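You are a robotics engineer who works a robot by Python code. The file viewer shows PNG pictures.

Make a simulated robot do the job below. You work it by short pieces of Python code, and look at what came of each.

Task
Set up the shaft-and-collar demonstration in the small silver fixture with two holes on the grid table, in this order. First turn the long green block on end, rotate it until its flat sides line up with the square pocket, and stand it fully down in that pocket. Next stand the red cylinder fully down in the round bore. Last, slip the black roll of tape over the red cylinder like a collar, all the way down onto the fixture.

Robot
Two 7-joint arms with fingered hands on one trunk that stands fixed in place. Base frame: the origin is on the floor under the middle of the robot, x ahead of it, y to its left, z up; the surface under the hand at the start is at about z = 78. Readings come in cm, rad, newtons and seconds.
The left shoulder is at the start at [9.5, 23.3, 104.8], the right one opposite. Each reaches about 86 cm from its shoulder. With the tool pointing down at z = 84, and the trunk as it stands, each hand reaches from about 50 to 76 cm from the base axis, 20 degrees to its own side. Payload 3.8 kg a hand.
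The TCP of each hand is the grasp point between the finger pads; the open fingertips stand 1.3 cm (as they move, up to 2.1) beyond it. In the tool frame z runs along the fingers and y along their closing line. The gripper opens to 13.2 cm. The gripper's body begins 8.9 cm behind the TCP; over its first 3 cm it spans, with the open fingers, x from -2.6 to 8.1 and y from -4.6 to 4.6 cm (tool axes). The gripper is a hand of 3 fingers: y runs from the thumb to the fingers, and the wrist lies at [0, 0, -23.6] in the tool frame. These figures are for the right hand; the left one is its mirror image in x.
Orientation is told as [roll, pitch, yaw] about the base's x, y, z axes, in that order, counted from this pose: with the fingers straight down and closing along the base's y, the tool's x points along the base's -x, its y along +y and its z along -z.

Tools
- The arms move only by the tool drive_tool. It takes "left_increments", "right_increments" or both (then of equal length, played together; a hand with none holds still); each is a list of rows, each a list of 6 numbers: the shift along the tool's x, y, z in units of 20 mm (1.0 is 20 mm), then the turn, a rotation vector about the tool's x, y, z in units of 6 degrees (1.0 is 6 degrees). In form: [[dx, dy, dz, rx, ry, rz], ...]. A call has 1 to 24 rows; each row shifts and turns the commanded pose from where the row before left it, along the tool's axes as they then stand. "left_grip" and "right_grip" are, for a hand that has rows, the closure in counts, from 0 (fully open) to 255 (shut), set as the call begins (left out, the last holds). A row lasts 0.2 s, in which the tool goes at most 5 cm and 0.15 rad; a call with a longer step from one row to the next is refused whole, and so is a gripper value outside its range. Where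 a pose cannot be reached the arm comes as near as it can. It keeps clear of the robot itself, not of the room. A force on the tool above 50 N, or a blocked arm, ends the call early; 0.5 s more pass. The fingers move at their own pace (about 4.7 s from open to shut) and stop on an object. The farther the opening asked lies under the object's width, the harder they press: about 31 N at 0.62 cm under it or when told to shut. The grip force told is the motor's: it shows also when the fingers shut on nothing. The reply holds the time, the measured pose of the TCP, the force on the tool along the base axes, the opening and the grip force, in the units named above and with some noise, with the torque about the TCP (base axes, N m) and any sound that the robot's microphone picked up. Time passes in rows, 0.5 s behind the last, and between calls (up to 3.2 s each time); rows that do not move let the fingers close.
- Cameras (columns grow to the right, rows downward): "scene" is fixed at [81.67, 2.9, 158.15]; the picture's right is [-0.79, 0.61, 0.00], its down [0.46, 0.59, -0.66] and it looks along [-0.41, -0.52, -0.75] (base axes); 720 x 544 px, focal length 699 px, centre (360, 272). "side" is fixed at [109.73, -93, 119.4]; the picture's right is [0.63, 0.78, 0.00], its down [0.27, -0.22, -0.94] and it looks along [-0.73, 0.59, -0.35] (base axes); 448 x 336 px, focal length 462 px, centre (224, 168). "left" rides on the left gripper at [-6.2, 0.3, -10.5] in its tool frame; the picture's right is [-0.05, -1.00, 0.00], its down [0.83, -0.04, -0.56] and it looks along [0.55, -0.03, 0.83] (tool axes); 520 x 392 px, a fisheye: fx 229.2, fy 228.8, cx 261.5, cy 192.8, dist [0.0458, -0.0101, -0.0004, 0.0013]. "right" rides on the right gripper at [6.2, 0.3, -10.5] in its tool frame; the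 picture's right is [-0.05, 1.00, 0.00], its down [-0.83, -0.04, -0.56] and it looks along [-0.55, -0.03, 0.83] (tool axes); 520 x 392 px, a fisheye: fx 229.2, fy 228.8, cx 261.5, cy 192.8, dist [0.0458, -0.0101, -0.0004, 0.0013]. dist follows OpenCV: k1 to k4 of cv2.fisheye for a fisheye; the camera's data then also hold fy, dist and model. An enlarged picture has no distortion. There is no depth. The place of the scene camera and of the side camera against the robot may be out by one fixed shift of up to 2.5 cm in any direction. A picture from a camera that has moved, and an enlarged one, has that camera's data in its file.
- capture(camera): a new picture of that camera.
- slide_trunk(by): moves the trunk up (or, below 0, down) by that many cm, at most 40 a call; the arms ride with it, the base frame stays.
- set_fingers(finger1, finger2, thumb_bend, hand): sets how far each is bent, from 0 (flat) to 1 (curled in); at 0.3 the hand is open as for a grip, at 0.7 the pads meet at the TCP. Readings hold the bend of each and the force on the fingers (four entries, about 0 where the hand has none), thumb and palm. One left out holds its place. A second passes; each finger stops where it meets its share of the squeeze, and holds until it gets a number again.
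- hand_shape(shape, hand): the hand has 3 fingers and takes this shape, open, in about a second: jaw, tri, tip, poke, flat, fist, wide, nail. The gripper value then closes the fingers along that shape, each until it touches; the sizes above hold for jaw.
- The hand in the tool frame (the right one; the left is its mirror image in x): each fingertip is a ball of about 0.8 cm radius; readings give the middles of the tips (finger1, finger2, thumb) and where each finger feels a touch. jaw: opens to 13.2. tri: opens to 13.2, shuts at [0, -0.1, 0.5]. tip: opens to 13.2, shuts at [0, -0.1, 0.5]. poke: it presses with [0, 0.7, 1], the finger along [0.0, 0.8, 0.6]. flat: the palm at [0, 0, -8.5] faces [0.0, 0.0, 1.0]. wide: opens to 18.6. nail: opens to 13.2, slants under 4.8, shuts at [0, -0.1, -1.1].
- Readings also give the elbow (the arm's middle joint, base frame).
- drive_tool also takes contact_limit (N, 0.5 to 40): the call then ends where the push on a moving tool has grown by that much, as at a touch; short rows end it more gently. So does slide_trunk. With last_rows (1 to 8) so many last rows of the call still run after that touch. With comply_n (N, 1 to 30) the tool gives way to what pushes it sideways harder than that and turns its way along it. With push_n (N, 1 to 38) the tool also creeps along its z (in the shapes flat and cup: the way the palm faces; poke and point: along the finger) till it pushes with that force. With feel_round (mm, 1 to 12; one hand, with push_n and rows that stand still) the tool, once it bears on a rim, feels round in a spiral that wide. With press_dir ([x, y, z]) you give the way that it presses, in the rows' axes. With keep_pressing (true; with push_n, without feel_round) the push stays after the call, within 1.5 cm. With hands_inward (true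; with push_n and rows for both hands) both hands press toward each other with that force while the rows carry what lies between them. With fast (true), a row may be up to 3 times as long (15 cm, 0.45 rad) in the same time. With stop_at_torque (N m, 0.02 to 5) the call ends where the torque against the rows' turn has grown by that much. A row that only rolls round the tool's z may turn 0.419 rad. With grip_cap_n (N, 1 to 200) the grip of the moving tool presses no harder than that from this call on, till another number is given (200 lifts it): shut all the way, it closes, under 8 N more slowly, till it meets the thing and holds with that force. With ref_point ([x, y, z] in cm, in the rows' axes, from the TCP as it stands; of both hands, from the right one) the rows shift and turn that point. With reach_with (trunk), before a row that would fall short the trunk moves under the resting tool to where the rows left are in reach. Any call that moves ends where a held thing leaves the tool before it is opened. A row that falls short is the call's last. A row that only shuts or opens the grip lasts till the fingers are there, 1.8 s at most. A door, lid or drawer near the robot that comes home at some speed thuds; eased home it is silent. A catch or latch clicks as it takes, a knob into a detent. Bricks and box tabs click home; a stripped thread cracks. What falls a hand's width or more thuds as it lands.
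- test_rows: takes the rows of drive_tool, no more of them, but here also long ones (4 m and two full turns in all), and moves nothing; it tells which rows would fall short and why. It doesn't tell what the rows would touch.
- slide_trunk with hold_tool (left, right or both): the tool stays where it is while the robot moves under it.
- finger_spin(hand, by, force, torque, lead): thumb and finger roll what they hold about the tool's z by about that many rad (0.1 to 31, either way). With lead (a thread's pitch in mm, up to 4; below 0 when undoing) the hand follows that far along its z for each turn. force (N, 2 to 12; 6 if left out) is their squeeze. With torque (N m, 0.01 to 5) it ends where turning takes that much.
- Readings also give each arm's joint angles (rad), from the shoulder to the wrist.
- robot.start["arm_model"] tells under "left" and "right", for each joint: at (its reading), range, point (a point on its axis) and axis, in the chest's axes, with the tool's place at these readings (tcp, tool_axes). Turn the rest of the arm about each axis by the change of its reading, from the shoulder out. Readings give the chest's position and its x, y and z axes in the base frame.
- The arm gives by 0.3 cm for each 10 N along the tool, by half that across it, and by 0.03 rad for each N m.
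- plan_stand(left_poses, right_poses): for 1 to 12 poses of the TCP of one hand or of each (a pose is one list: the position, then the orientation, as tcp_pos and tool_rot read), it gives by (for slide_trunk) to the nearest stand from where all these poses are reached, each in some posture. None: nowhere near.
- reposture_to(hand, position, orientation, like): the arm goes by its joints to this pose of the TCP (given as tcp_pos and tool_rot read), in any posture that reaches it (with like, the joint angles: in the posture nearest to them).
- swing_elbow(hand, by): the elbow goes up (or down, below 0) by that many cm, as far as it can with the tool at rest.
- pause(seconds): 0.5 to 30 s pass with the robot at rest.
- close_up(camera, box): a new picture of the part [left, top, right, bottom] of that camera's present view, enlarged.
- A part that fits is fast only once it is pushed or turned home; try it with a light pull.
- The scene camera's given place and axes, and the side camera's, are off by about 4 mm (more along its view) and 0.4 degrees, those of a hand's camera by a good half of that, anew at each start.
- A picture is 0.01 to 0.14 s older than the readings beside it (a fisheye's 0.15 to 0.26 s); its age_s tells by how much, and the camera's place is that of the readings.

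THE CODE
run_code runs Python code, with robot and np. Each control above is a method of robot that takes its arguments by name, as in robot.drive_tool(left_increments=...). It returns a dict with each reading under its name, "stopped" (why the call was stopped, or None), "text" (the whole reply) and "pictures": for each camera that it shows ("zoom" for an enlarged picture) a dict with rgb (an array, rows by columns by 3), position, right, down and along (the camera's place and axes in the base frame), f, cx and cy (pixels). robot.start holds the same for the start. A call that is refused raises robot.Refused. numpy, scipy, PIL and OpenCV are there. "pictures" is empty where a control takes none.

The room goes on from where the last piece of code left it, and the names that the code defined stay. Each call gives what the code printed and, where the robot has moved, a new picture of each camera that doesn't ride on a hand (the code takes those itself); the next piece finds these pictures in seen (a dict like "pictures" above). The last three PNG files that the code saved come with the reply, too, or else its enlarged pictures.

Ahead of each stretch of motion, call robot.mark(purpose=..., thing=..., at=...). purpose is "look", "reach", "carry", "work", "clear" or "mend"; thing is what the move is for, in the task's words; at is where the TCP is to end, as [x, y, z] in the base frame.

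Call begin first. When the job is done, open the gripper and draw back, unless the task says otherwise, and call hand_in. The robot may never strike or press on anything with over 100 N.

Request:
begin()

```text
The code runs in /workdir/runs/start0.
time_s: 0.0
left_tcp_pos: [43.46, -6.39, 103.4]
left_tool_rot: [-0.001, -0.001, 0.001]
left_force: [0.2, 0.1, -0.5]
left_wrist_torque: [0.01, -0.04, 0.0]
left_opening: 13.17
left_finger_force: 0.1
left_shape: jaw
left_bend: [0.3, 0.3, 0.3]
left_finger forces: [0.0, 0.0, 0.0, 0.1, 0.0, 0.1]
left_fingertips: [[-1.09, 7.39, 0.49], [1.19, 7.43, 0.46], [0.02, -7.5, 0.38]]
left_joint angles: [2.367, 0.532, -1.004, 1.459, -1.295, 1.95, -0.019]
left_elbow: [39.98, 20.91, 115.08]
right_tcp_pos: [31.47, -45.02, 103.65]
right_tool_rot: [0.0, -0.001, 0.0]
right_force: [-0.5, 1.0, 0.2]
right_wrist_torque: [0.02, 0.03, -0.01]
right_opening: 13.18
right_finger_force: 0.0
right_shape: jaw
right_bend: [0.3, 0.3, 0.3]
right_finger forces: [0.0, 0.1, 0.0, 0.1, 0.1, 0.0]
right_fingertips: [[1.22, 7.4, 0.47], [-1.21, 7.44, 0.52], [-0.02, -7.52, 0.34]]
right_joint angles: [-0.953, 1.686, 2.039, 1.916, -1.105, 2.011, 2.059]
right_elbow: [6.99, -55.01, 113.65]
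trunk travel left (down, up): [-33.7, 14.5]
chest position: [4.91, -0.04, 103.69]
chest axes: [[0.8652, 0.0003, -0.5014], [-0.0004, 1.0, 0.0], [0.5014, 0.0002, 0.8652]]
at 0 s; pictures: scene, side
```

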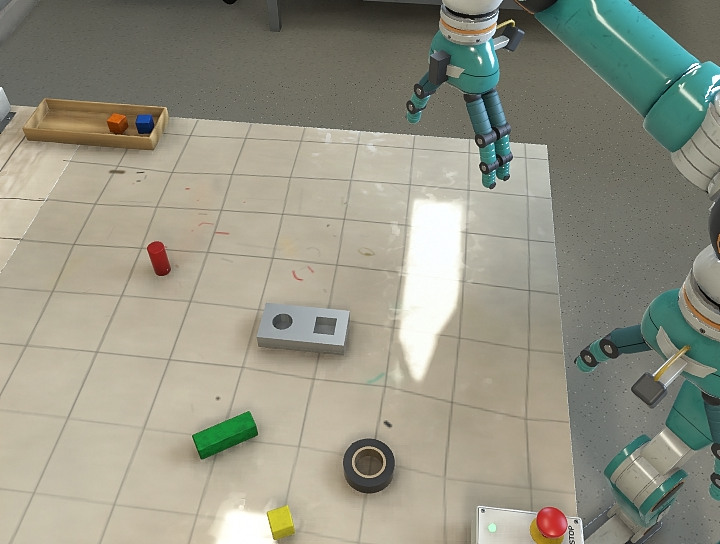

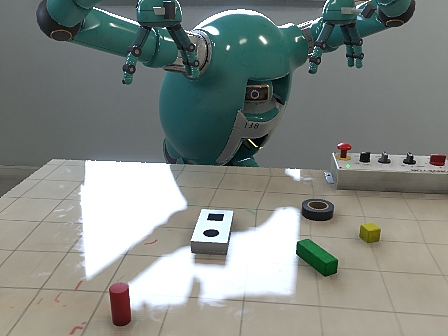

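```python
import numpy as np, cv2, json
from PIL import Image
S=robot.start
print(S.keys())
for k,v in S['pictures'].items():
    print(k,{a:(b if a!='rgb' else b.shape) for a,b in v.items()})
print(json.dumps(S['arm_model'],default=lambda x:np.asarray(x).tolist()))
def save(p,name):
    Image.fromarray(np.asarray(p['rgb']).astype(np.uint8)).save(name)
Z={}
def zoom(cam,box,name):
    r=robot.close_up(camera=cam,box=box)
    p=r['pictures']['zoom']; Z[name]=p; save(p,name+'.png')
    print(name,{a:(b if a!='rgb' else b.shape) for a,b in p.items()})
    return p
zoom('scene',[245,282,365,372],'fix_sc')
zoom('scene',[165,390,285,480],'green_sc')
zoom('scene',[310,420,430,510],'tape_sc')
```

```text
dict_keys(['stopped', 'text', 'time_s', 'left_tcp_pos', 'left_tool_rot', 'left_force', 'left_wrist_torque', 'left_opening', 'left_finger_force', 'left_shape', 'left_bend', 'left_finger forces', 'left_fingertips', 'left_joint angles', 'left_elbow', 'right_tcp_pos', 'right_tool_rot', 'right_force', 'right_wrist_torque', 'right_opening', 'right_finger_force', 'right_shape', 'right_bend', 'right_finger forces', 'right_fingertips', 'right_joint angles', 'right_elbow', 'trunk travel left (down, up)', 'chest position', 'chest axes', 'pictures', 'arm_model'])
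scene {'position': array([ 81.67,   2.9 , 158.15]), 'right': array([-0.7901,  0.613 ,  0.    ]), 'down': array([ 0.4592,  0.5918, -0.6625]), 'along': array([-0.4061, -0.5234, -0.7491]), 'f': 698.7, 'cx': 360.0, 'cy': 272.0, 'age_s': 0.124, 'rgb': (544, 720, 3)}
right {'position': array([ 25.31, -44.64, 114.03]), 'right': array([ 0.051 ,  0.9987, -0.0011]), 'down': array([ 0.8307, -0.0418,  0.555 ]), 'along': array([ 0.5542, -0.0293, -0.8318]), 'f': 229.2, 'cx': 261.5, 'cy': 192.8, 'fy': 228.8, 'dist': array([ 0.0458, -0.0101, -0.0004,  0.0013]), 'model': 'fisheye', 'age_s': 0.226, 'rgb': (392, 520, 3)}
left {'position': array([ 49.7 ,  -5.98, 113.84]), 'right': array([ 0.0536, -0.9986, -0.    ]), 'down': array([-0.8298, -0.0446,  0.5563]), 'along': array([-0.5555, -0.0298, -0.831 ]), 'f': 229.2, 'cx': 261.5, 'cy': 192.8, 'fy': 228.8, 'dist': array([ 0.0458, -0.0101, -0.0004,  0.0013]), 'model': 'fisheye', 'age_s': 0.165, 'rgb': (392, 520, 3)}
side {'position': array([109.73, -93.  , 119.4 ]), 'right': array([0.6284, 0.7779, 0.    ]), 'down': array([ 0.2732, -0.2207, -0.9363]), 'along': array([-0.7283,  0.5884, -0.3512]), 'f': 461.6, 'cx': 224.0, 'cy': 168.0, 'age_s': 0.125, 'rgb': (336, 448, 3)}
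{"left": {"at": [2.36684, 0.53145, -1.00426, 1.4584, -1.29591, 1.94936, -0.0185], "range": [[-1.15192, 2.96706], [-0.40143, 2.56563], [-2.56563, 2.56563], [0.03491, 2.51327], [-2.86234, 2.86234], [-2.00713, 2.00713], [-3.00197, 3.00197]], "point": [[2.0, 17.39, 0.0], [3.43, 23.26, 3.34], [10.01, 23.39, 10.42], [24.64, 20.93, 27.68], [25.11, 12.43, 32.88], [21.66, -6.37, 39.54], [24.42, -6.37, 34.78]], "axis": [[0.0, -0.9553, -0.2955], [-0.7146, -0.2067, 0.6683], [-0.6809, -0.0136, -0.7323], [0.6891, -0.3506, -0.6342], [0.1701, 0.929, -0.3287], [0.865, 0.0189, 0.5013], [-0.5014, 0.0001, 0.8652]], "slides": [false, false, false, false, false, false, false], "tcp": [33.52, -6.37, 19.09], "tool_axes": [[-0.8652, -0.0005, -0.5014], [-0.0004, 1.0, -0.0003], [0.5014, -0.0001, -0.8652]]}, "right": {"at": [-0.95382, 1.68669, 2.03924, 1.91655, -1.10549, 2.00992, 2.05949], "range": [[-1.15192, 2.96706], [-0.40143, 2.56563], [-2.56563, 2.56563], [0.03491, 2.51327], [-2.86234, 2.86234], [-2.00713, 2.00713], [-3.00197, 3.00197]], "point": [[2.0, -17.39, 0.0], [0.34, -24.04, 0.82], [-1.11, -33.42, 2.65], [-3.14, -55.02, 9.54], [1.46, -53.57, 18.27], [11.13, -44.96, 33.82], [13.89, -44.96, 29.07]], "axis": [[0.0, -0.9553, 0.2955], [-0.5786, 0.241, 0.7792], [-0.1494, -0.9705, 0.1893], [-0.8783, 0.2182, 0.4255], [0.478, 0.4255, 0.7684], [-0.4061, 0.8828, -0.2362], [0.5017, -0.0006, -0.865]], "slides": [false, false, false, false, false, false, false], "tcp": [22.99, -44.97, 13.38], "tool_axes": [[-0.865, -0.0003, -0.5017], [0.0, 1.0, -0.0007], [0.5017, -0.0006, -0.865]]}}
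fix_sc {'position': array([ 81.67,   2.9 , 158.15]), 'right': array([-0.7901,  0.613 ,  0.    ]), 'down': array([ 0.4592,  0.5918, -0.6625]), 'along': array([-0.4061, -0.5234, -0.7491]), 'f': 4192.2, 'cx': 690.0, 'cy': -58.0, 'age_s': 0.124, 'rgb': (544, 720, 3)}
green_sc {'position': array([ 81.67,   2.9 , 158.15]), 'right': array([-0.7901,  0.613 ,  0.    ]), 'down': array([ 0.4592,  0.5918, -0.6625]), 'along': array([-0.4061, -0.5234, -0.7491]), 'f': 4192.2, 'cx': 1170.0, 'cy': -706.0, 'age_s': 0.124, 'rgb': (544, 720, 3)}
tape_sc {'position': array([ 81.67,   2.9 , 158.15]), 'right': array([-0.7901,  0.613 ,  0.    ]), 'down': array([ 0.4592,  0.5918, -0.6625]), 'along': array([-0.4061, -0.5234, -0.7491]), 'f': 4192.2, 'cx': 300.0, 'cy': -886.0, 'age_s': 0.124, 'rgb': (544, 720, 3)}
at 0 s; pictures: fix_sc.png, green_sc.png, tape_sc.png
```

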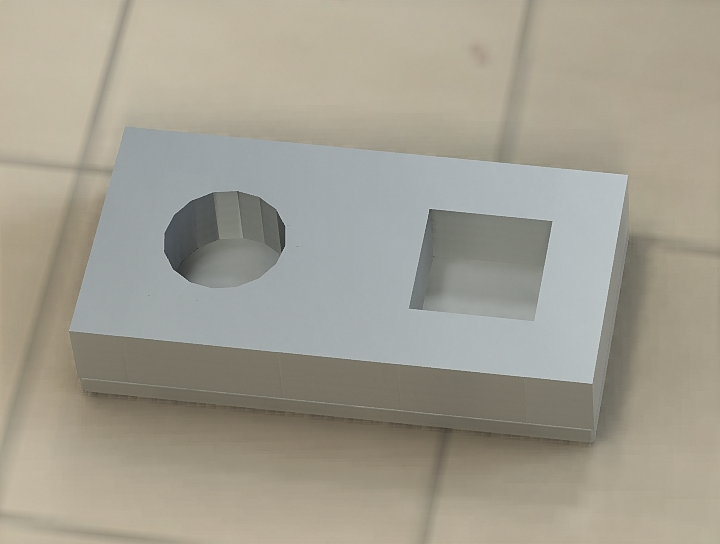

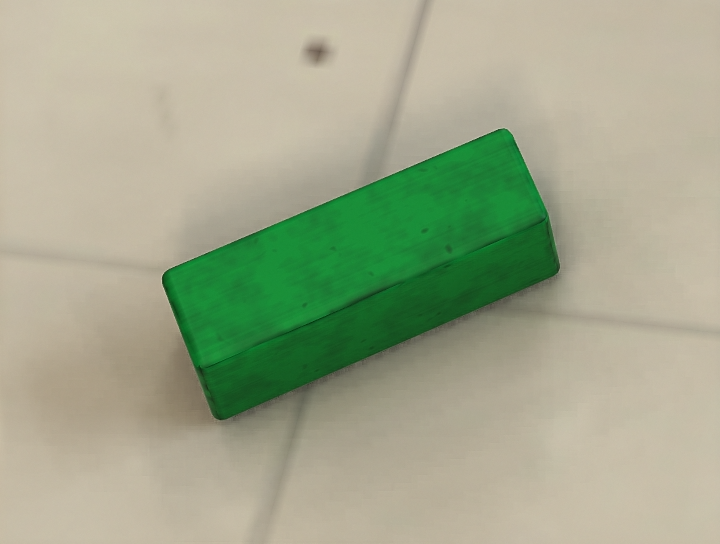

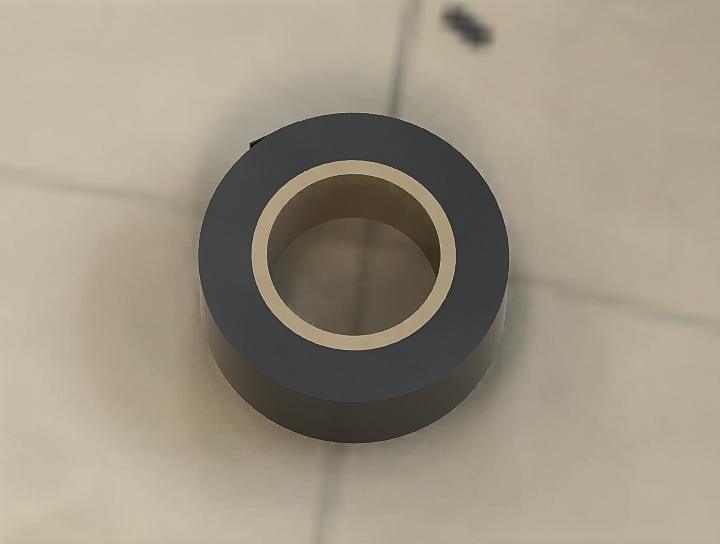

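```python
zoom('scene',[100,213,220,303],'red_sc')
zoom('side',[175,203,250,259],'fix_si')
zoom('side',[280,228,355,284],'green_si')
```

```text
red_sc {'position': array([ 81.67,   2.9 , 158.15]), 'right': array([-0.7901,  0.613 ,  0.    ]), 'down': array([ 0.4592,  0.5918, -0.6625]), 'along': array([-0.4061, -0.5234, -0.7491]), 'f': 4192.2, 'cx': 1560.0, 'cy': 356.0, 'age_s': 0.124, 'rgb': (544, 720, 3)}
fix_si {'position': array([109.73, -93.  , 119.4 ]), 'right': array([0.6284, 0.7779, 0.    ]), 'down': array([ 0.2732, -0.2207, -0.9363]), 'along': array([-0.7283,  0.5884, -0.3512]), 'f': 2757.1, 'cx': 292.7, 'cy': -208.3, 'age_s': 0.125, 'rgb': (336, 448, 3)}
green_si {'position': array([109.73, -93.  , 119.4 ]), 'right': array([0.6284, 0.7779, 0.    ]), 'down': array([ 0.2732, -0.2207, -0.9363]), 'along': array([-0.7283,  0.5884, -0.3512]), 'f': 2757.1, 'cx': -334.5, 'cy': -357.7, 'age_s': 0.125, 'rgb': (336, 448, 3)}
at 0 s; pictures: red_sc.png, fix_si.png, green_si.png
```

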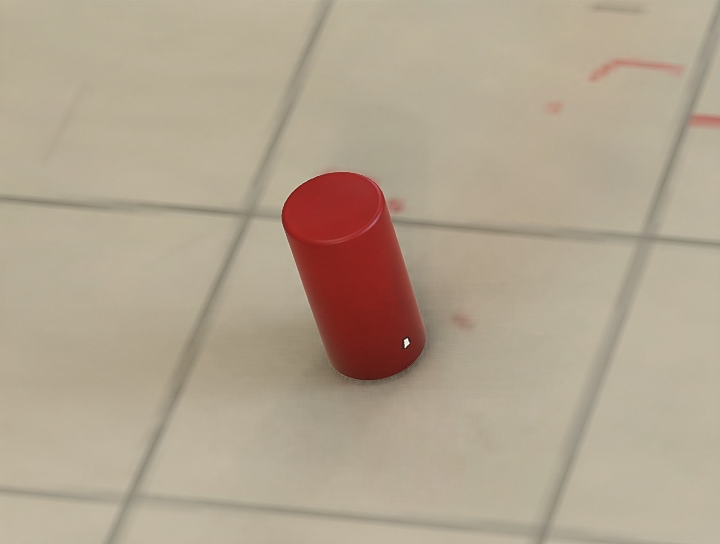

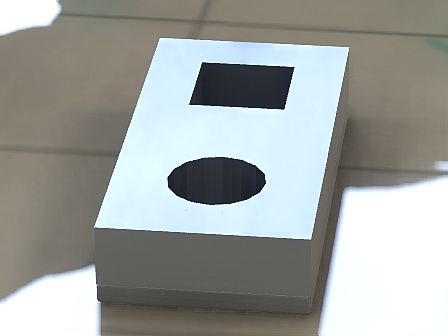

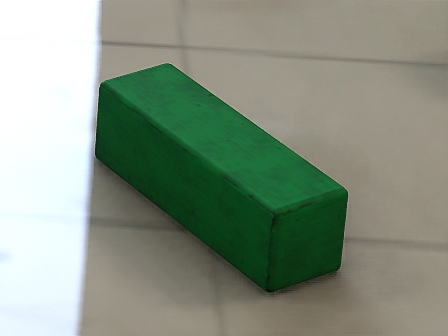

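```python
zoom('side',[280,182,355,238],'tape_si')
zoom('side',[83,275,158,331],'red_si')
```

```text
tape_si {'position': array([109.73, -93.  , 119.4 ]), 'right': array([0.6284, 0.7779, 0.    ]), 'down': array([ 0.2732, -0.2207, -0.9363]), 'along': array([-0.7283,  0.5884, -0.3512]), 'f': 2757.1, 'cx': -334.5, 'cy': -82.9, 'age_s': 0.125, 'rgb': (336, 448, 3)}
red_si {'position': array([109.73, -93.  , 119.4 ]), 'right': array([0.6284, 0.7779, 0.    ]), 'down': array([ 0.2732, -0.2207, -0.9363]), 'along': array([-0.7283,  0.5884, -0.3512]), 'f': 2757.1, 'cx': 842.2, 'cy': -638.4, 'age_s': 0.125, 'rgb': (336, 448, 3)}
at 0 s; pictures: tape_si.png, red_si.png
```

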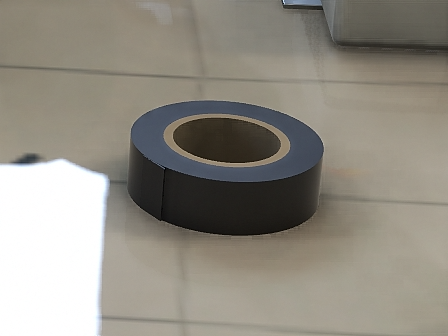

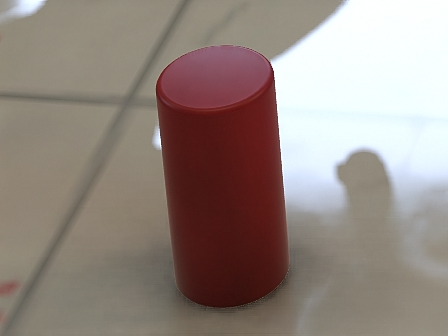

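```python
for c in ['left','right']:
    p=robot.capture(camera=c)['pictures'][c]; Z[c+'0']=p
    Image.fromarray(p['rgb']).resize((1040,784),Image.LANCZOS).save(c+'0.png')
```

```text
at 0 s; pictures: left0.png, right0.png
```

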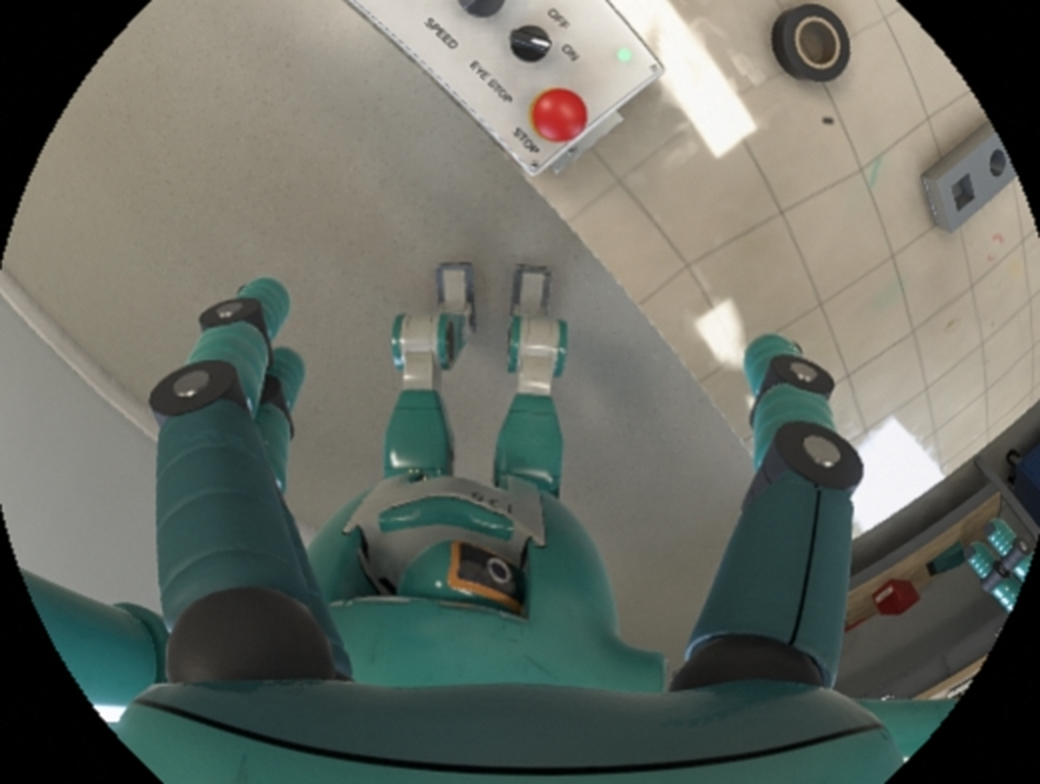

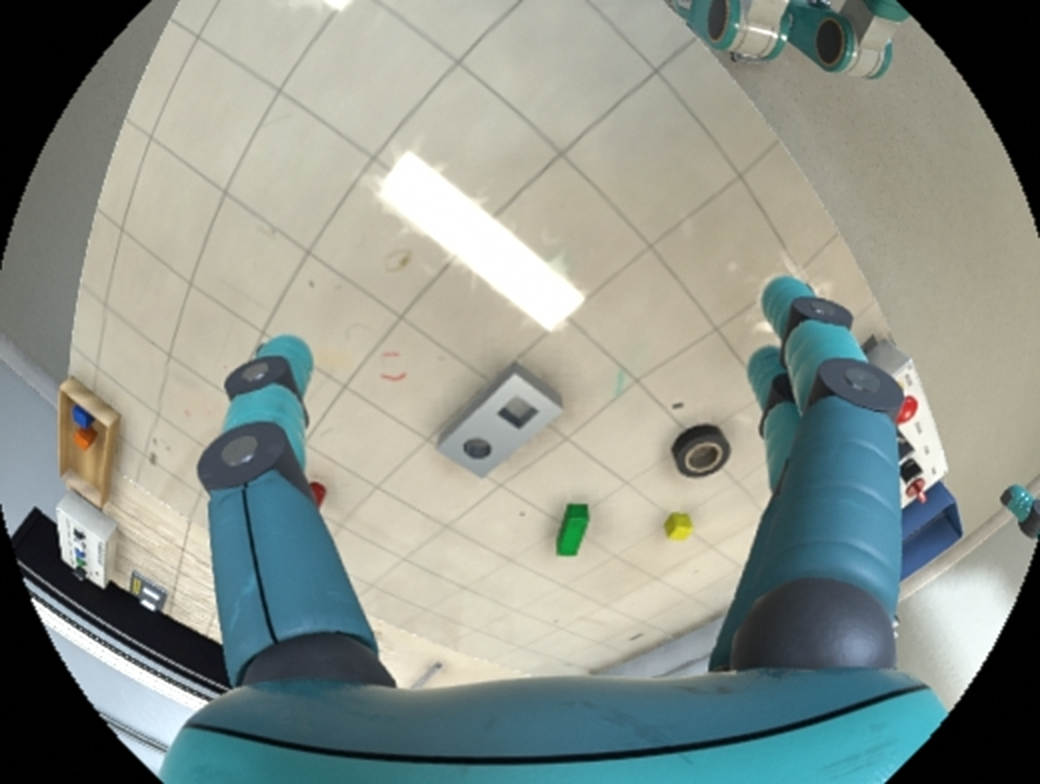

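```python
zoom('right',[205,175,297,245],'fix_r0')
zoom('right',[262,205,382,295],'green_r0')
zoom('left',[440,55,520,125],'fix_l0')
```

```text
fix_r0 {'position': array([ 25.31, -44.64, 114.03]), 'right': array([ 0.051 ,  0.9987, -0.0011]), 'down': array([ 0.8307, -0.0418,  0.555 ]), 'along': array([ 0.5542, -0.0293, -0.8318]), 'f': 1256.9, 'cx': 320.4, 'cy': 161.5, 'age_s': 0.226, 'rgb': (520, 520, 3)}
green_r0 {'position': array([ 25.31, -44.64, 114.03]), 'right': array([ 0.051 ,  0.9987, -0.0011]), 'down': array([ 0.8307, -0.0418,  0.555 ]), 'along': array([ 0.5542, -0.0293, -0.8318]), 'f': 852.0, 'cx': -2.0, 'cy': 15.3, 'age_s': 0.226, 'rgb': (520, 520, 3)}
fix_l0 {'position': array([ 49.7 ,  -5.98, 113.84]), 'right': array([ 0.0536, -0.9986, -0.    ]), 'down': array([-0.8298, -0.0446,  0.5563]), 'along': array([-0.5555, -0.0298, -0.831 ]), 'f': 293.9, 'cx': -110.5, 'cy': 630.1, 'age_s': 0.165, 'rgb': (520, 520, 3)}
at 0 s; pictures: fix_r0.png, green_r0.png, fix_l0.png
```

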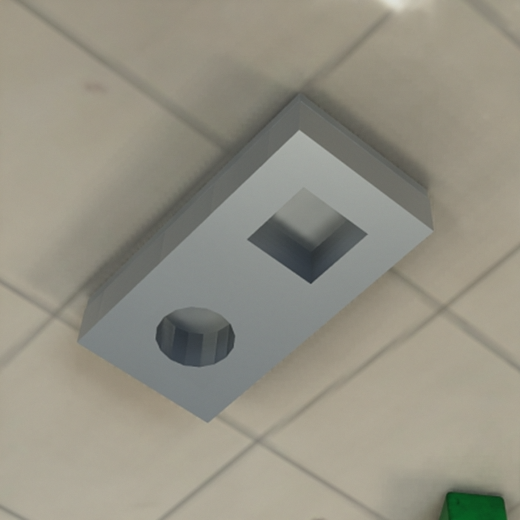

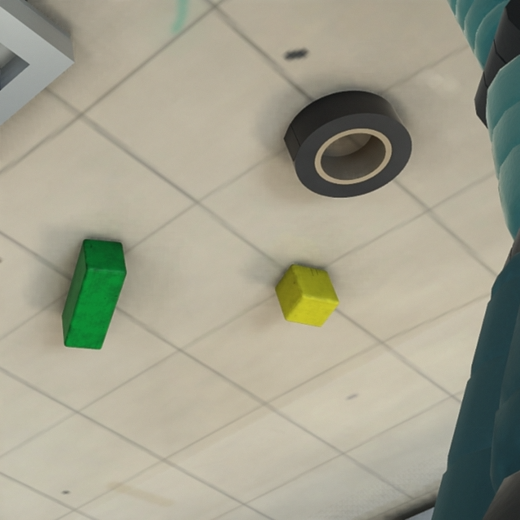

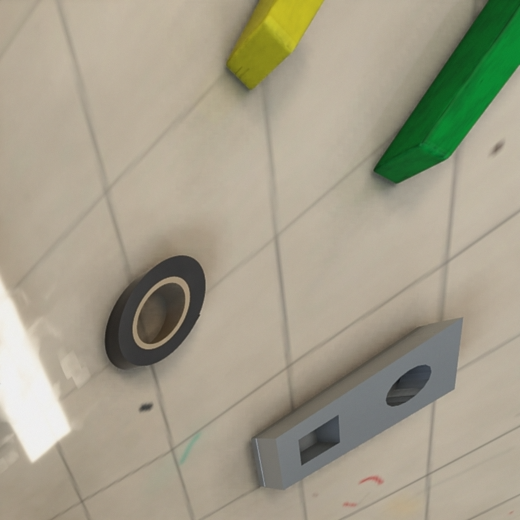

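```python
from scipy.optimize import least_squares
from scipy.spatial.transform import Rotation as Rot
np.set_printoptions(precision=3,suppress=True,linewidth=160)
def camR(p):
    M=np.array([p['right'],p['down'],p['along']]).T
    u,s,vt=np.linalg.svd(M); return u@vt
def ray(p,uv,dp=np.zeros(3),dr=np.zeros(3)):
    d=np.array([(uv[0]-p['cx'])/p['f'],(uv[1]-p['cy'])/p['f'],1.0])
    d=Rot.from_rotvec(dr).as_matrix()@camR(p)@d
    return np.array(p['position'])+dp,d/np.linalg.norm(d)
def proj(p,X,dp=np.zeros(3),dr=np.zeros(3)):
    R=Rot.from_rotvec(dr).as_matrix()@camR(p)
    c=(np.asarray(X)-np.array(p['position'])-dp)@R
    return np.stack([p['cx']+p['f']*c[...,0]/c[...,2],p['cy']+p['f']*c[...,1]/c[...,2]],-1)
def tri(rays):
    A=np.zeros((3,3));b=np.zeros(3)
    for o,d in rays:
        M=np.eye(3)-np.outer(d,d);A+=M;b+=M@o
    X=np.linalg.solve(A,b)
    return X,[round(float(np.linalg.norm(np.cross(X-o,d))),3) for o,d in rays]
def onz(r,z):
    o,d=r; return o+d*(z-o[2])/d[2]
obs={'fix_sc':dict(A=(126,127),B=(628,175),C=(593,383),D=(69,331),a=(430,209),b=(552,221),c=(534,321),d=(409,308)),
'fix_si':dict(A=(94.5,227),D=(310.5,239),B=(160,38),C=(349,47),a=(189,105),d=(285,109),b=(202,62.5),c=(294,66.5)),
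'fix_r0':dict(A=(78,342),D=(208,422),B=(299,129),C=(434,230),a=(247,239),b=(304,187),c=(367,234),d=(311,284)),
'fix_l0':dict(C=(274,438),B=(282,489),A=(455,388),D=(462,318),c=(299,435),b=(302,465),a=(340,442),d=(338,415))}
for k in 'ABCDabcd':
    X1,e1=tri([ray(Z[n],obs[n][k]) for n in ['fix_sc','fix_si']])
    X2,e2=tri([ray(Z[n],obs[n][k]) for n in ['fix_r0','fix_l0']])
    print(k,X1,e1,X2,e2,X2-X1)
```

```text
A [ 53.798 -54.728  80.996] [0.179, 0.179] [ 55.404 -55.032  80.459] [0.374, 0.374] [ 1.606 -0.303 -0.537]
B [ 45.327 -46.236  81.08 ] [0.175, 0.175] [ 46.854 -46.599  80.316] [0.333, 0.333] [ 1.527 -0.363 -0.764]
C [ 49.571 -41.956  81.081] [0.15, 0.15] [ 51.056 -42.303  80.345] [0.322, 0.322] [ 1.485 -0.347 -0.736]
D [ 58.066 -50.464  81.   ] [0.162, 0.162] [ 59.515 -50.755  80.499] [0.328, 0.328] [ 1.449 -0.29  -0.501]
a [ 49.567 -48.274  81.043] [0.166, 0.166] [ 51.061 -48.607  80.484] [0.36, 0.36] [ 1.494 -0.334 -0.559]
b [ 47.54  -46.239  81.066] [0.17, 0.17] [ 49.022 -46.575  80.503] [0.37, 0.37] [ 1.482 -0.336 -0.562]
c [ 49.574 -44.179  81.071] [0.17, 0.17] [ 51.355 -44.59   80.16 ] [0.412, 0.412] [ 1.782 -0.411 -0.911]
d [ 51.626 -46.205  81.074] [0.152, 0.152] [ 53.05  -46.545  80.516] [0.327, 0.327] [ 1.423 -0.339 -0.558]
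at 0 s; pictures: none, as the robot has not moved
```

```python
obs2={k:dict(v) for k,v in obs.items()}
del obs2['fix_l0']['c']
obs2['fix_sc'].update(Db=(83,392),Cb=(595,442))
obs2['fix_si'].update(Db=(311,313),Ab=(98,301))
obs2['fix_r0'].update(Bb=(301,93),Cb=(429,192))
obs2['fix_l0'].update(T=(161.5,313),m1=(146,407.5),m2=(497,148))
obs2['tape_sc']=dict(T=(354,254.5),m1=(468,27))
obs2['green_sc']=dict(m2=(317,52))
obs2['tape_si']=dict(T=(226.5,140))
obs2['green_r0']=dict(T=(353,156.5),m1=(296,54))
cams={'fix_sc':'sc','tape_sc':'sc','green_sc':'sc','red_sc':'sc','fix_si':'si','tape_si':'si','green_si':'si','red_si':'si','fix_r0':'r','green_r0':'r','fix_l0':'l'}
names=[k for k in sorted({k for v in obs2.values() for k in v}) if sum(k in v for v in obs2.values())>=2]
X0=np.array([tri([ray(Z[n],v[k]) for n,v in obs2.items() if k in v])[0] for k in names])
def unpack(x):
    sh=x[:3]; C={}
    for i,c in enumerate(['sc','si','r','l']):
        C[c]=(x[3+6*i:6+6*i]+(sh if i<2 else 0),x[6+6*i:9+6*i])
    return C,dict(zip(names,x[27:].reshape(-1,3)))
def res(x):
    C,P=unpack(x);r=list(x[:3]/1.5)
    for i in range(4):
        s=1 if i<2 else 0.55
        r+=list(x[3+6*i:6+6*i]/(0.3*s))+list(x[6+6*i:9+6*i]/(np.radians(0.3)*s))
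    for n,v in obs2.items():
        for k,uv in v.items():
            if k in P: r+=list((proj(Z[n],P[k],*C[cams[n]])-uv)/1.0)
    z=np.array([P[k][2] for k in 'ABCDabcd']); r+=list((z-z.mean())/0.02)
    z=np.array([P[k][2] for k in ['m1','m2','Cb','Db']]); r+=list((z-z.mean())/0.03)
    return np.array(r)
sol=least_squares(res,np.r_[np.zeros(27),X0.ravel()])
CC,P=unpack(sol.x);print(sol.cost,CC)
for k in P:print(k,P[k])
def R_(n,uv): return ray(Z[n],uv,*CC[cams[n]])
# green
g={'green_sc':dict(g1=(160,273),g2=(509,124),g3=(549,215),g4=(201,368)),'green_si':dict(g1=(274,211),g2=(99,83),g3=(169,62),g4=(349,190))}
G={}
for k in ['g1','g2','g3','g4']:
    G[k],e=tri([R_(n,g[n][k]) for n in g]);print(k,G[k],e)
print([np.linalg.norm(G[a]-G[b]) for a,b in [('g1','g2'),('g2','g3'),('g3','g4'),('g4','g1')]])
Rt,e=tri([R_('red_sc',(333.5,208)),R_('red_si',(215,79))]);print('red top',Rt,e)
def size(n,px,X):
    p=Z[n];return px*((X-p['position']-CC[cams[n]][0])@p['along'])/p['f']
print('red dia',size('red_si',119,Rt),size('red_sc',104,Rt))
print('tape',size('tape_sc',311,P['T']),size('tape_sc',174,P['T']))
H,e=tri([R_('fix_sc',(225,239.5)),R_('fix_si',(216.5,180.5)),R_('fix_r0',(195.5,337))]);print('hole',H,e,size('fix_sc',122,H),size('fix_r0',80,H))
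# pocket floor
o,d=R_('fix_sc',(434,257)); t=((P['a']-o)[:2]@d[:2])/(d[:2]@d[:2]);print('floor',o+t*d)
```

```text
14.653780305274214 {'sc': (array([ 1.126, -0.122, -0.703]), array([-0.003, -0.002,  0.001])), 'si': (array([ 1.175,  0.123, -0.862]), array([-0.   , -0.004,  0.002])), 'r': (array([ 0.129, -0.128,  0.118]), array([ 0.001, -0.001, -0.002])), 'l': (array([-0.142,  0.128, -0.109]), array([ 0.003,  0.001, -0.002]))}
A [ 55.315 -55.062  80.316]
B [ 46.782 -46.589  80.301]
C [ 51.012 -42.317  80.305]
Cb [ 51.028 -42.331  77.978]
D [ 59.541 -50.813  80.307]
Db [ 59.515 -50.766  77.944]
T [ 58.662 -27.144  79.789]
a [ 51.045 -48.625  80.309]
b [ 49.012 -46.589  80.311]
c [ 51.037 -44.547  80.31 ]
d [ 53.084 -46.569  80.318]
m1 [ 52.938 -30.463  77.927]
m2 [ 68.164 -47.088  77.941]
g1 [ 73.726 -43.028  80.368] [0.041, 0.041]
g2 [ 66.337 -41.604  80.291] [0.039, 0.039]
g3 [ 66.815 -39.262  80.33 ] [0.03, 0.03]
g4 [ 74.15  -40.65   80.302] [0.021, 0.021]
[np.float64(7.524799570761614), np.float64(2.3908442558961487), np.float64(7.465450472518161), np.float64(2.41584889130329)]
red top [ 63.396 -71.922  82.992] [0.002, 0.002]
red dia 2.5644307627729517 2.54901778421952
tape 6.204505889269714 3.471331269237718
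hole [ 55.306 -50.824  80.31 ] [0.012, 0.005, 0.011] 2.822924493600192 2.8562895956305234
floor [ 51.04  -48.621  78.469]
at 0 s; pictures: none, as the robot has not moved
```

```python
R0=np.diag([-1.,1,-1])
def Rt_(yaw,tilt):  # tilt>0: fingers point outward along yaw
    return Rot.from_euler('z',yaw,degrees=True).as_matrix()@Rot.from_euler('y',-tilt,degrees=True).as_matrix()@R0
def rpy(R): return Rot.from_matrix(R@R0.T).as_euler('xyz')
def pose(r): return np.array(r['right_tcp_pos'],float),Rot.from_euler('xyz',r['right_tool_rot']).as_matrix()@R0
def rows_from(p0,Ra,poses):
    rows=[];p=np.array(p0);R=Ra
    for q,Q in poses:
        rows.append([float(v) for v in np.r_[R.T@(np.array(q)-p)/2.0,np.degrees(Rot.from_matrix(R.T@Q).as_rotvec())/6]])
        p=np.array(q);R=Q
    return rows
AM=S['arm_model']['right']
chp=np.array(S['chest position']);chR=np.array(S['chest axes']).T
def fk(q,full=False):
    R=np.eye(3);t=np.zeros(3);pts=[]
    for i in range(7):
        a=np.array(AM['axis'][i]);p=np.array(AM['point'][i])
        pts.append(chp+chR@(R@p+t))
        Ri=Rot.from_rotvec(a/np.linalg.norm(a)*(q[i]-AM['at'][i])).as_matrix()
        t=t+R@(p-Ri@p);R=R@Ri
    P_=chp+chR@(R@np.array(AM['tcp'])+t);Q=chR@R@np.array(AM['tool_axes']).T
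    return (P_,Q,pts) if full else (P_,Q)
q0=np.array(S['right_joint angles']);print(fk(q0,True))
lo,hi=np.array(AM['range']).T
def ik(p,R,qi,w=0.05):
    def f(q):
        a,B=fk(q);return np.r_[a-p,30*Rot.from_matrix(B@R.T).as_rotvec(),w*(q-qi),0.15*((q-(lo+hi)/2)/((hi-lo)/2))**7]
    s=least_squares(f,np.clip(qi,lo+1e-3,hi-1e-3),bounds=(lo,hi));return s.x,np.linalg.norm(s.fun[:6])
p0,Ra=pose(S)
seq=[([66,-40.3,88],Rt_(-10.8,25)),([68.8,-40.9,79.8],Rt_(-10.8,25)),([66,-41,90],Rt_(-10.8,25)),([51,-46.6,89],Rt_(-135,-65)),([51,-46.6,83.3],Rt_(-135,-65)),([47,-50.6,91],Rt_(-135,-65)),
([59,-68,89],Rt_(-42,33)),([63.4,-71.9,82],Rt_(-42,33)),([61,-68,89],Rt_(-42,33)),([55.3,-50.8,87],Rt_(-42,33)),([55.3,-50.8,82.3],Rt_(-42,33)),([55.3,-50.8,92],Rt_(-42,33)),([58.7,-27.1,88],Rt_(-45,0)),([58.7,-27.1,79.5],Rt_(-45,0)),([55.3,-50.8,89],Rt_(-45,0)),([55.3,-50.8,82],Rt_(-45,0))]
from scipy.spatial.transform import Slerp
def follow(seq,p,R,q):
    for a,B in seq:
        sl=Slerp([0,1],Rot.from_matrix([R,B]));em=0
        for t in np.linspace(0,1,7)[1:]:
            q,e=ik(p+(np.array(a)-p)*t,sl(t).as_matrix(),q);em=max(em,e)
        print(a,q,round(e,2),round(em,2),'elbow',fk(q,True)[2][3]);p=np.array(a,float);R=B
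follow(seq,p0,Ra,q0)
print(robot.test_rows(right_increments=rows_from(p0,Ra,seq))['text'])
```

```text
(array([ 31.496, -45.025, 103.758]), array([[-1., -0.,  0.],
       [-0.,  1., -0.],
       [-0., -0., -1.]]), [array([  6.647, -17.429, 102.687]), array([  5.625, -24.08 , 104.227]), array([  5.285, -33.461, 106.536]), array([  6.976, -55.062, 113.511]), array([ 15.33 , -53.62 , 118.766]), array([ 31.491, -45.023, 127.389]), array([ 31.495, -45.021, 121.895])])
[66, -40.3, 88] [-0.747  2.404  1.127  1.313 -1.379  0.992  2.196] 0.0 0.0 elbow [ 27.576 -45.59  114.377]
[68.8, -40.9, 79.8] [-0.957  2.535  1.129  1.133 -1.332  0.82   2.135] 0.0 0.0 elbow [ 30.893 -43.301 110.552]
[66, -41, 90] [-0.729  2.391  1.156  1.286 -1.368  1.043  2.157] 0.0 0.0 elbow [ 27.216 -45.794 114.7  ]
[51, -46.6, 89] [ 0.251  2.237 -0.669  1.608  0.82   1.022  2.44 ] 0.0 0.0 elbow [ 16.358 -50.704 118.802]
[51, -46.6, 83.3] [-0.108  2.14  -0.361  1.548  0.845  0.99   2.34 ] 0.0 0.0 elbow [ 17.663 -52.148 115.003]
[47, -50.6, 91] [ 0.425  2.273 -0.945  1.568  0.795  1.181  2.441] 0.0 0.0 elbow [ 14.549 -50.498 120.032]
[59, -68, 89] [-0.427  2.233  0.426  1.089 -1.193  0.783  2.227] 0.0 0.0 elbow [ 21.985 -49.606 115.559]
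[63.4, -71.9, 82] [-1.152  2.566  0.494  0.352 -0.308  0.772  1.699] 0.16 0.16 elbow [ 30.333 -44.862 105.584]
[61, -68, 89] [-0.646  2.272  0.667  0.949 -1.186  0.826  2.177] 0.0 0.01 elbow [ 23.912 -48.922 114.073]
[55.3, -50.8, 87] [-0.625  2.048  1.022  1.769 -1.868  1.156  2.955] 0.0 0.0 elbow [ 18.389 -52.422 113.307]
[55.3, -50.8, 82.3] [-1.152  2.066  1.456  1.749 -1.984  1.103  3.002] 0.3 0.3 elbow [ 19.191 -52.636 111.128]
[55.3, -50.8, 92] [-0.554  2.027  1.099  1.741 -1.808  1.283  2.861] 0.0 0.02 elbow [ 17.747 -52.568 113.702]
[58.7, -27.1, 88] [-0.941  2.566  1.568  1.311 -1.302  1.517  2.951] 0.84 0.84 elbow [ 31.503 -41.943 111.921]
[58.7, -27.1, 79.5] [-1.107  2.566  1.568  1.377 -1.382  1.345  2.982] 1.46 1.46 elbow [ 31.643 -42.818 108.571]
[55.3, -50.8, 89] [-0.673  2.335  0.955  1.027 -1.023  1.447  2.32 ] 0.0 0.0 elbow [ 25.685 -47.183 114.781]
[55.3, -50.8, 82] [-0.767  2.366  0.852  1.073 -0.94   1.252  2.306] 0.0 0.0 elbow [ 26.644 -46.973 113.307]
right hand would fall short: row 13, 14 (row 13: joint 2 at its end (1 is at the shoulder); short by 1.4 cm and 0.035 rad; another posture of the arm reaches the last pose; with reach_with the robot looks for a place from which the rows are in reach)
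right fingertips at the last pose, as now bent (base frame): [[59.7, -44.7, 81.5], [61.4, -46.4, 81.5], [50.0, -56.0, 81.6]]
at 0 s; pictures: scene, side
```

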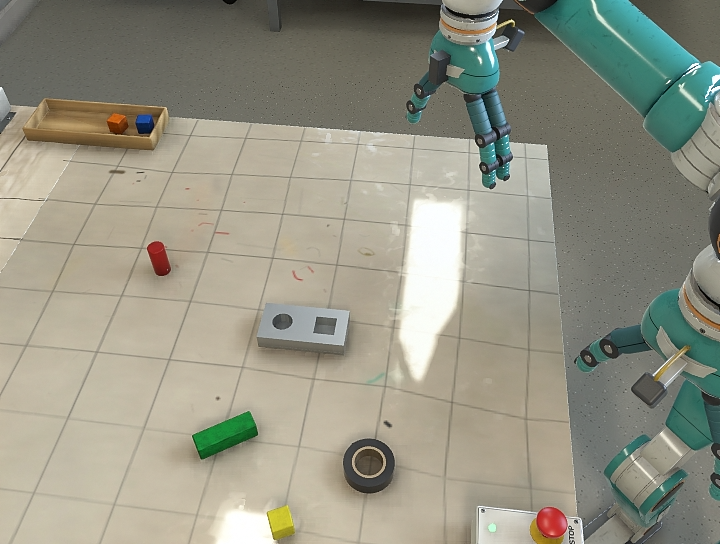

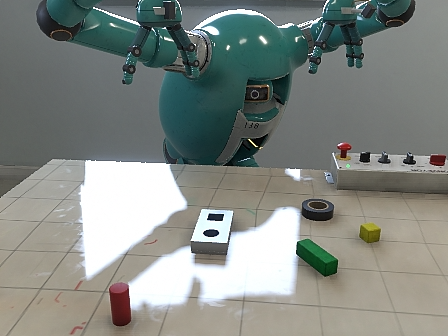

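```python
from scipy.special import comb
last=S
def show(r):
    print('t',r['time_s'],'stopped',r['stopped'])
    for k in ['tcp_pos','tool_rot','force','wrist_torque','opening','finger_force','finger forces','fingertips','joint angles']:
        print(' ',k,r.get('right_'+k))
    for l in r['text'].split('\n'):
        if not l.startswith('left_') and not any(l.startswith('right_'+k+':') for k in ['tcp_pos','tool_rot','force','wrist_torque','opening','finger_force','finger forces','fingertips','joint angles']) and not l.startswith(('time_s','chest axes')): print('  |',l)
def ease(n):
    t=np.linspace(0,1,n+1)[1:]; return 0.75*(0.5-0.5*np.cos(np.pi*t))+0.25*t
def path(ctrl,R1,n,rspan=(0,1),start=None):
    p,R=start if start is not None else pose(last)
    pts=np.array([p]+[np.array(c,float) for c in ctrl]);m=len(pts)-1
    sl=Slerp([0,1],Rot.from_matrix([R,R if R1 is None else R1]));out=[]
    for s in ease(n):
        s=min(s,1.0)
        q=sum(comb(m,i)*s**i*(1-s)**(m-i)*pts[i] for i in range(m+1))
        out.append((q,sl(np.clip((s-rspan[0])/(rspan[1]-rspan[0]),0,1)).as_matrix()))
    return out
def drive(poses,extra=0,**kw):
    global last
    rows=rows_from(*pose(last),poses)+[[0.]*6]*extra
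    last=robot.drive_tool(right_increments=rows,**kw);show(last);return last
def mark(purpose,thing,at): robot.mark(purpose=purpose,thing=thing,at=[round(float(v),2) for v in at])
def shot(name,cam='right'):
    p=robot.capture(camera=cam)['pictures'][cam];Z[name]=p
    Image.fromarray(p['rgb']).resize((p['rgb'].shape[1]*2,p['rgb'].shape[0]*2),Image.LANCZOS).save(name+'.png');return p
ZT=77.93
gc=np.mean(list(G.values()),0);gd=(G['g1']+G['g4']-G['g2']-G['g3']);gd[2]=0;gd/=np.linalg.norm(gd)
gyaw=np.degrees(np.arctan2(gd[1],gd[0]));print(gc,gyaw)
Rg=Rt_(gyaw,24)
tipmid=gc-1.25*gd;tipmid[2]=ZT+1.5
pg=tipmid-Rg[:,2]*1.0
pre=pg+np.array([-1.0,0.2,4.5])
mark('reach','long green block',pre)
drive(path([pre+np.array([-8,1,13]),pre],Rg,17),right_grip=150)
shot('r1')
```

```text
[ 70.257 -41.136  80.323] -10.812147940120484
t 3.9 stopped None
  tcp_pos [67.58, -40.72, 84.83]
  tool_rot [0.001, -0.418, -0.19]
  force [0.1, 0.3, 0.3]
  wrist_torque [0.01, -0.04, -0.01]
  opening 5.33
  finger_force 0.1
  finger forces [0.1, 0.0, 0.0, 0.1, 0.0, 0.0]
  fingertips [[1.16, 3.53, 0.59], [-1.16, 3.51, 0.49], [-0.13, -3.63, 0.4]]
  joint angles [-0.937, 2.461, 1.295, 1.19, -1.415, 0.998, 2.147]
  | right_shape: jaw
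  | right_bend: [0.54, 0.54, 0.54]
  | right_elbow: [29.37, -44.82, 111.81]
  | right joints allow a turn about the tool's z of: [0.873, -5.061]
  | trunk travel left (down, up): [-33.7, 14.5]
  | chest position: [4.88, 0.02, 103.76]
at 4 s; pictures: scene, side, r1.png
```

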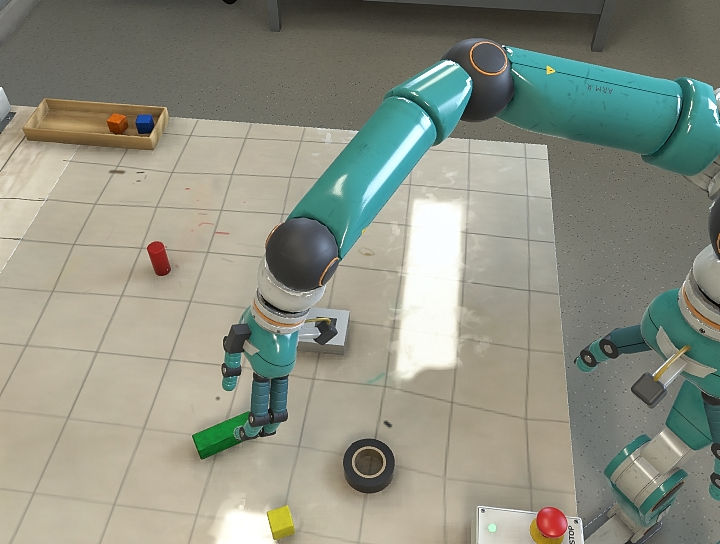

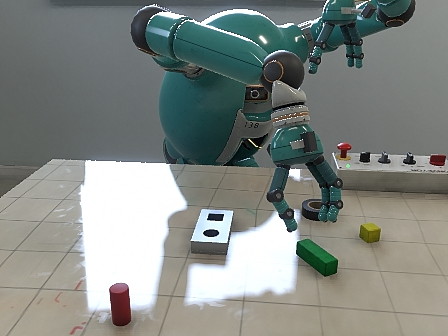

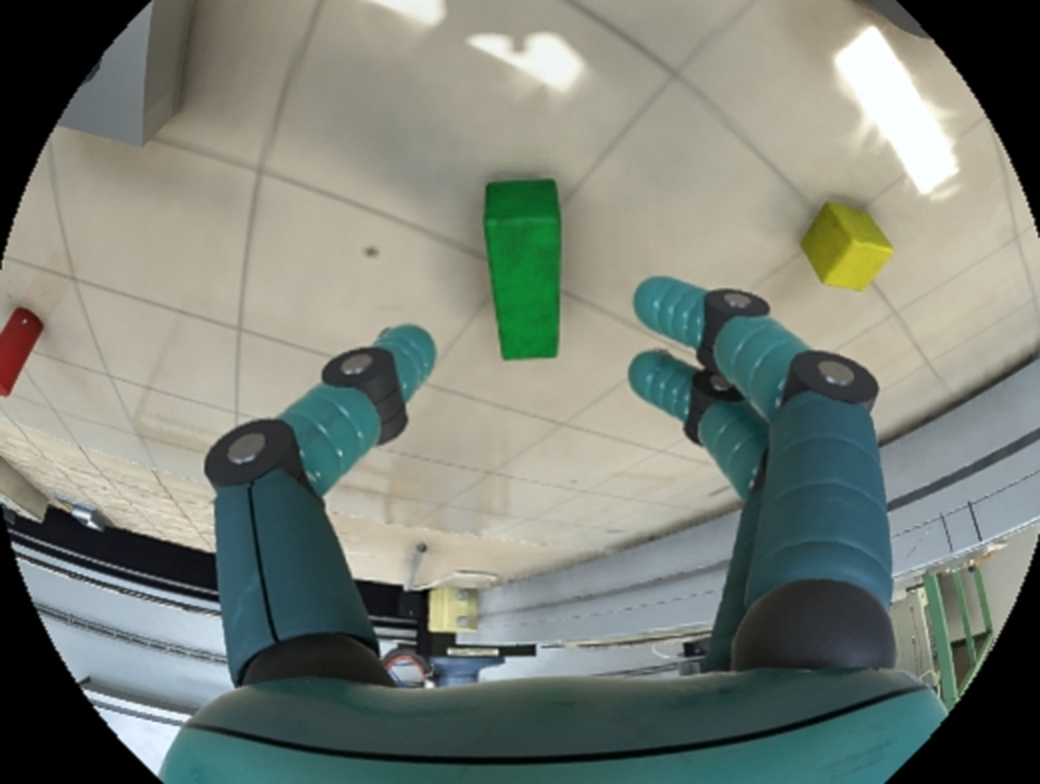

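```python
pose1=pose(last);read1=last
zoom('side',[262,180,352,248],'hand_si1')
zoom('scene',[205,365,305,440],'hand_sc1')
zoom('right',[175,75,295,195],'green_r1')
tips=pose1[0]+np.array(last['right_fingertips'])@pose1[1].T
print(tips)
print(proj(Z['hand_si1'],tips,*CC['si']),proj(Z['hand_sc1'],tips,*CC['sc']))
print(proj(Z['green_r1'],np.array(list(G.values())+[P['m2']])))
```

```text
hand_si1 {'position': array([109.73, -93.  , 119.4 ]), 'right': array([0.628, 0.778, 0.   ]), 'down': array([ 0.273, -0.221, -0.936]), 'along': array([-0.728,  0.588, -0.351]), 'f': 2280.7, 'cx': -186.1, 'cy': -59.3, 'age_s': 0.12, 'rgb': (336, 448, 3)}
hand_sc1 {'position': array([ 81.67,   2.9 , 158.15]), 'right': array([-0.79 ,  0.613,  0.   ]), 'down': array([ 0.459,  0.592, -0.662]), 'along': array([-0.406, -0.523, -0.749]), 'f': 5030.7, 'cx': 1116.0, 'cy': -667.6, 'age_s': 0.118, 'rgb': (544, 720, 3)}
green_r1 {'position': array([ 57.81, -38.59,  91.93]), 'right': array([0.236, 0.972, 0.022]), 'down': array([ 0.517, -0.144,  0.844]), 'along': array([ 0.823, -0.188, -0.536]), 'f': 872.1, 'cx': 377.4, 'cy': 510.8, 'age_s': 0.221, 'rgb': (520, 520, 3)}
[[ 67.44  -37.098  83.823]
 [ 69.478 -37.51   84.856]
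 [ 67.172 -44.338  84.514]]
[[293.939 183.09 ]
 [336.72  180.382]
 [139.456 225.031]] [[383.636 447.142]
 [254.971 466.723]
 [164.755 117.897]]
[[342.111 472.419]
 [303.346 196.876]
 [454.438 191.62 ]
 [446.659 464.473]
 [ 74.292 252.237]]
at 4 s; pictures: hand_si1.png, hand_sc1.png, green_r1.png
```

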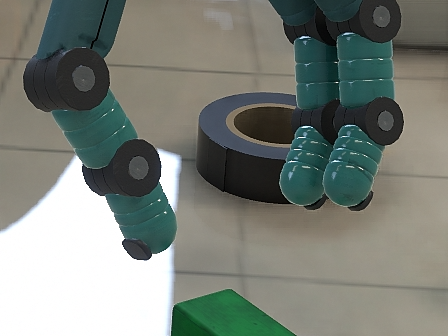

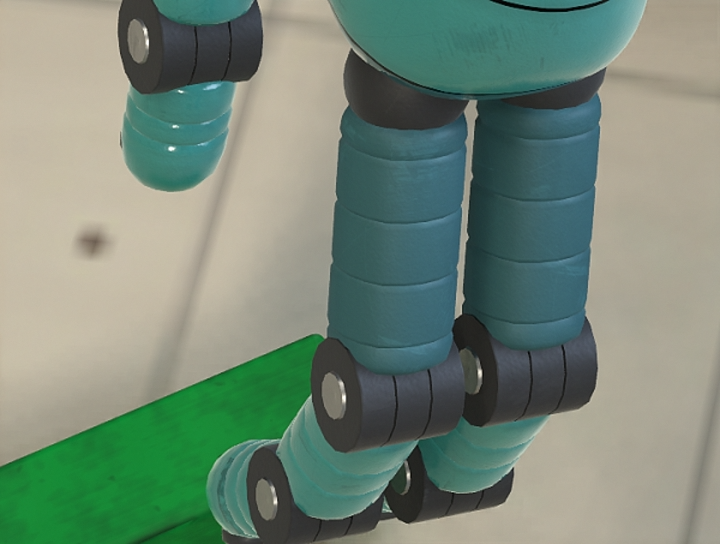

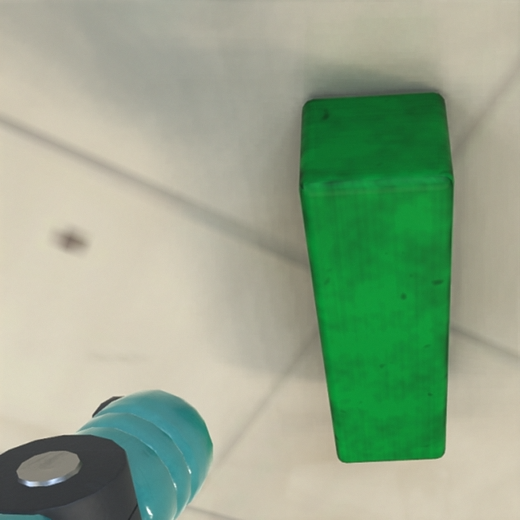

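```python
POSES={'0':pose(S),'1':pose1}
picpose={'fix_r0':'0','green_r0':'0','green_r1':'1','hand_si1':'1','hand_sc1':'1'}
cams.update(green_r1='r',hand_si1='si',hand_sc1='sc')
OB={k:dict(v) for k,v in obs2.items()}
OB['green_sc'].update(g['green_sc']);OB['green_si']=dict(g['green_si'])
OB['green_r1']=dict(g1=(338,463),g2=(300,187),g3=(455,181),g4=(446,458),m2=(70,239))
TIPOB=[('hand_si1',read1['right_fingertips'][0],(302,184)),('hand_si1',read1['right_fingertips'][1],(346,183)),('hand_si1',read1['right_fingertips'][2],(151,228)),('hand_sc1',read1['right_fingertips'][2],(172,142)),('hand_sc1',read1['right_fingertips'][1],(255,488)),('green_r1',read1['right_fingertips'][2],(155,447))]
def BA():
    global CC,P,PE,names
    names=[k for k in sorted({k for v in OB.values() for k in v}) if sum(k in v for v in OB.values())>=2]
    X0=np.array([P[k] if k in P else tri([ray(Z[n],v[k]) for n,v in OB.items() if k in v])[0] for k in names])
    pk=list(POSES);n0=27+6*len(pk)
    def un(x):
        C={c:(x[3+6*i:6+6*i]+(x[:3] if i<2 else 0),x[6+6*i:9+6*i]) for i,c in enumerate(['sc','si','r','l'])}
        E={k:(x[27+6*i:30+6*i],x[30+6*i:33+6*i]) for i,k in enumerate(pk)}
        return C,E,dict(zip(names,x[n0:].reshape(-1,3)))
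    def res(x):
        C,E,P=un(x);r=list(x[:3]/1.5)
        for i in range(4):
            s=1 if i<2 else (0.55 if i==2 else 0.9)
            r+=list(x[3+6*i:6+6*i]/(0.3*s))+list(x[6+6*i:9+6*i]/(np.radians(0.3)*s))
        for k in pk: r+=list(E[k][0]/0.08)+list(E[k][1]/0.002)
        for n,v in OB.items():
            ks=[k for k in v if k in P]
            if ks: r+=list(((proj(Z[n],np.array([P[k] for k in ks]),*corr(n,C,E))-np.array([v[k] for k in ks]))/np.array([[2.0 if k[0] in 'gmR' else 1.0] for k in ks])).ravel())
        for n,t,uv in TIPOB:
            p,R=POSES[picpose[n]];e=E[picpose[n]]
            X=p+e[0]+Rot.from_rotvec(e[1]).apply(R@np.array(t))
            r+=list((proj(Z[n],X,*corr(n,C,E))-uv)/(0.06*Z[n]['f']/np.linalg.norm(X-Z[n]['position'])))
        z=np.array([P[k][2] for k in 'ABCDabcd']); r+=list((z-z.mean())/0.01)
        z=np.array([P[k][2] for k in ['m1','m2','Cb','Db']]); r+=list((z-z.mean())/0.03)
        return np.array(r)
    sol=least_squares(res,np.r_[np.zeros(n0),X0.ravel()],loss='soft_l1',f_scale=2)
    CC,PE,P=un(sol.x);print('cost',sol.cost,len(sol.fun)-len(sol.x));print(CC);print(PE)
    for k in P:print(k,P[k],end='; ')
    print()
def corr(n,C=None,E=None):
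    C=CC if C is None else C;E=PE if E is None else E
    if cams[n]!='r': return C[cams[n]]
    p,R=POSES[picpose[n]];e=E.get(picpose[n],(np.zeros(3),np.zeros(3)))
    return R@C['r'][0]+e[0]+np.cross(e[1],Z[n]['position']-p),R@C['r'][1]+e[1]
def R_(n,uv): return ray(Z[n],uv,*corr(n))
BA()
```

```text
cost 22.78080430237315 87
{'sc': (array([ 0.967, -0.402, -0.638]), array([-0.004, -0.004, -0.   ])), 'si': (array([ 0.928, -0.114, -0.78 ]), array([ 0.   , -0.004,  0.001])), 'r': (array([-0.197, -0.29 , -0.196]), array([ 0.   , -0.   ,  0.001])), 'l': (array([-0.152, -0.098, -0.037]), array([ 0.002,  0.002, -0.003]))}
{'0': (array([-0.031, -0.039,  0.014]), array([ 0.   ,  0.001, -0.001])), '1': (array([ 0.042,  0.05 , -0.009]), array([-0.   , -0.   ,  0.001]))}
A [ 55.233 -55.288  80.445]; B [ 46.726 -46.814  80.439]; C [ 50.951 -42.554  80.44 ]; Cb [ 50.968 -42.568  78.113]; D [ 59.456 -51.05   80.441]; Db [ 59.436 -51.007  78.085]; T [ 58.601 -27.41   79.908]; a [ 50.977 -48.852  80.442]; b [ 48.949 -46.817  80.443]; c [ 50.974 -44.781  80.442]; d [ 53.013 -46.804  80.445]; g1 [ 73.632 -43.319  80.488]; g2 [ 66.27  -41.874  80.468]; g3 [ 66.746 -39.502  80.511]; g4 [ 74.063 -40.915  80.469]; m1 [ 52.893 -30.71   78.077]; m2 [ 68.049 -47.352  78.072];
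at 4 s; pictures: none, as the robot has not moved
```

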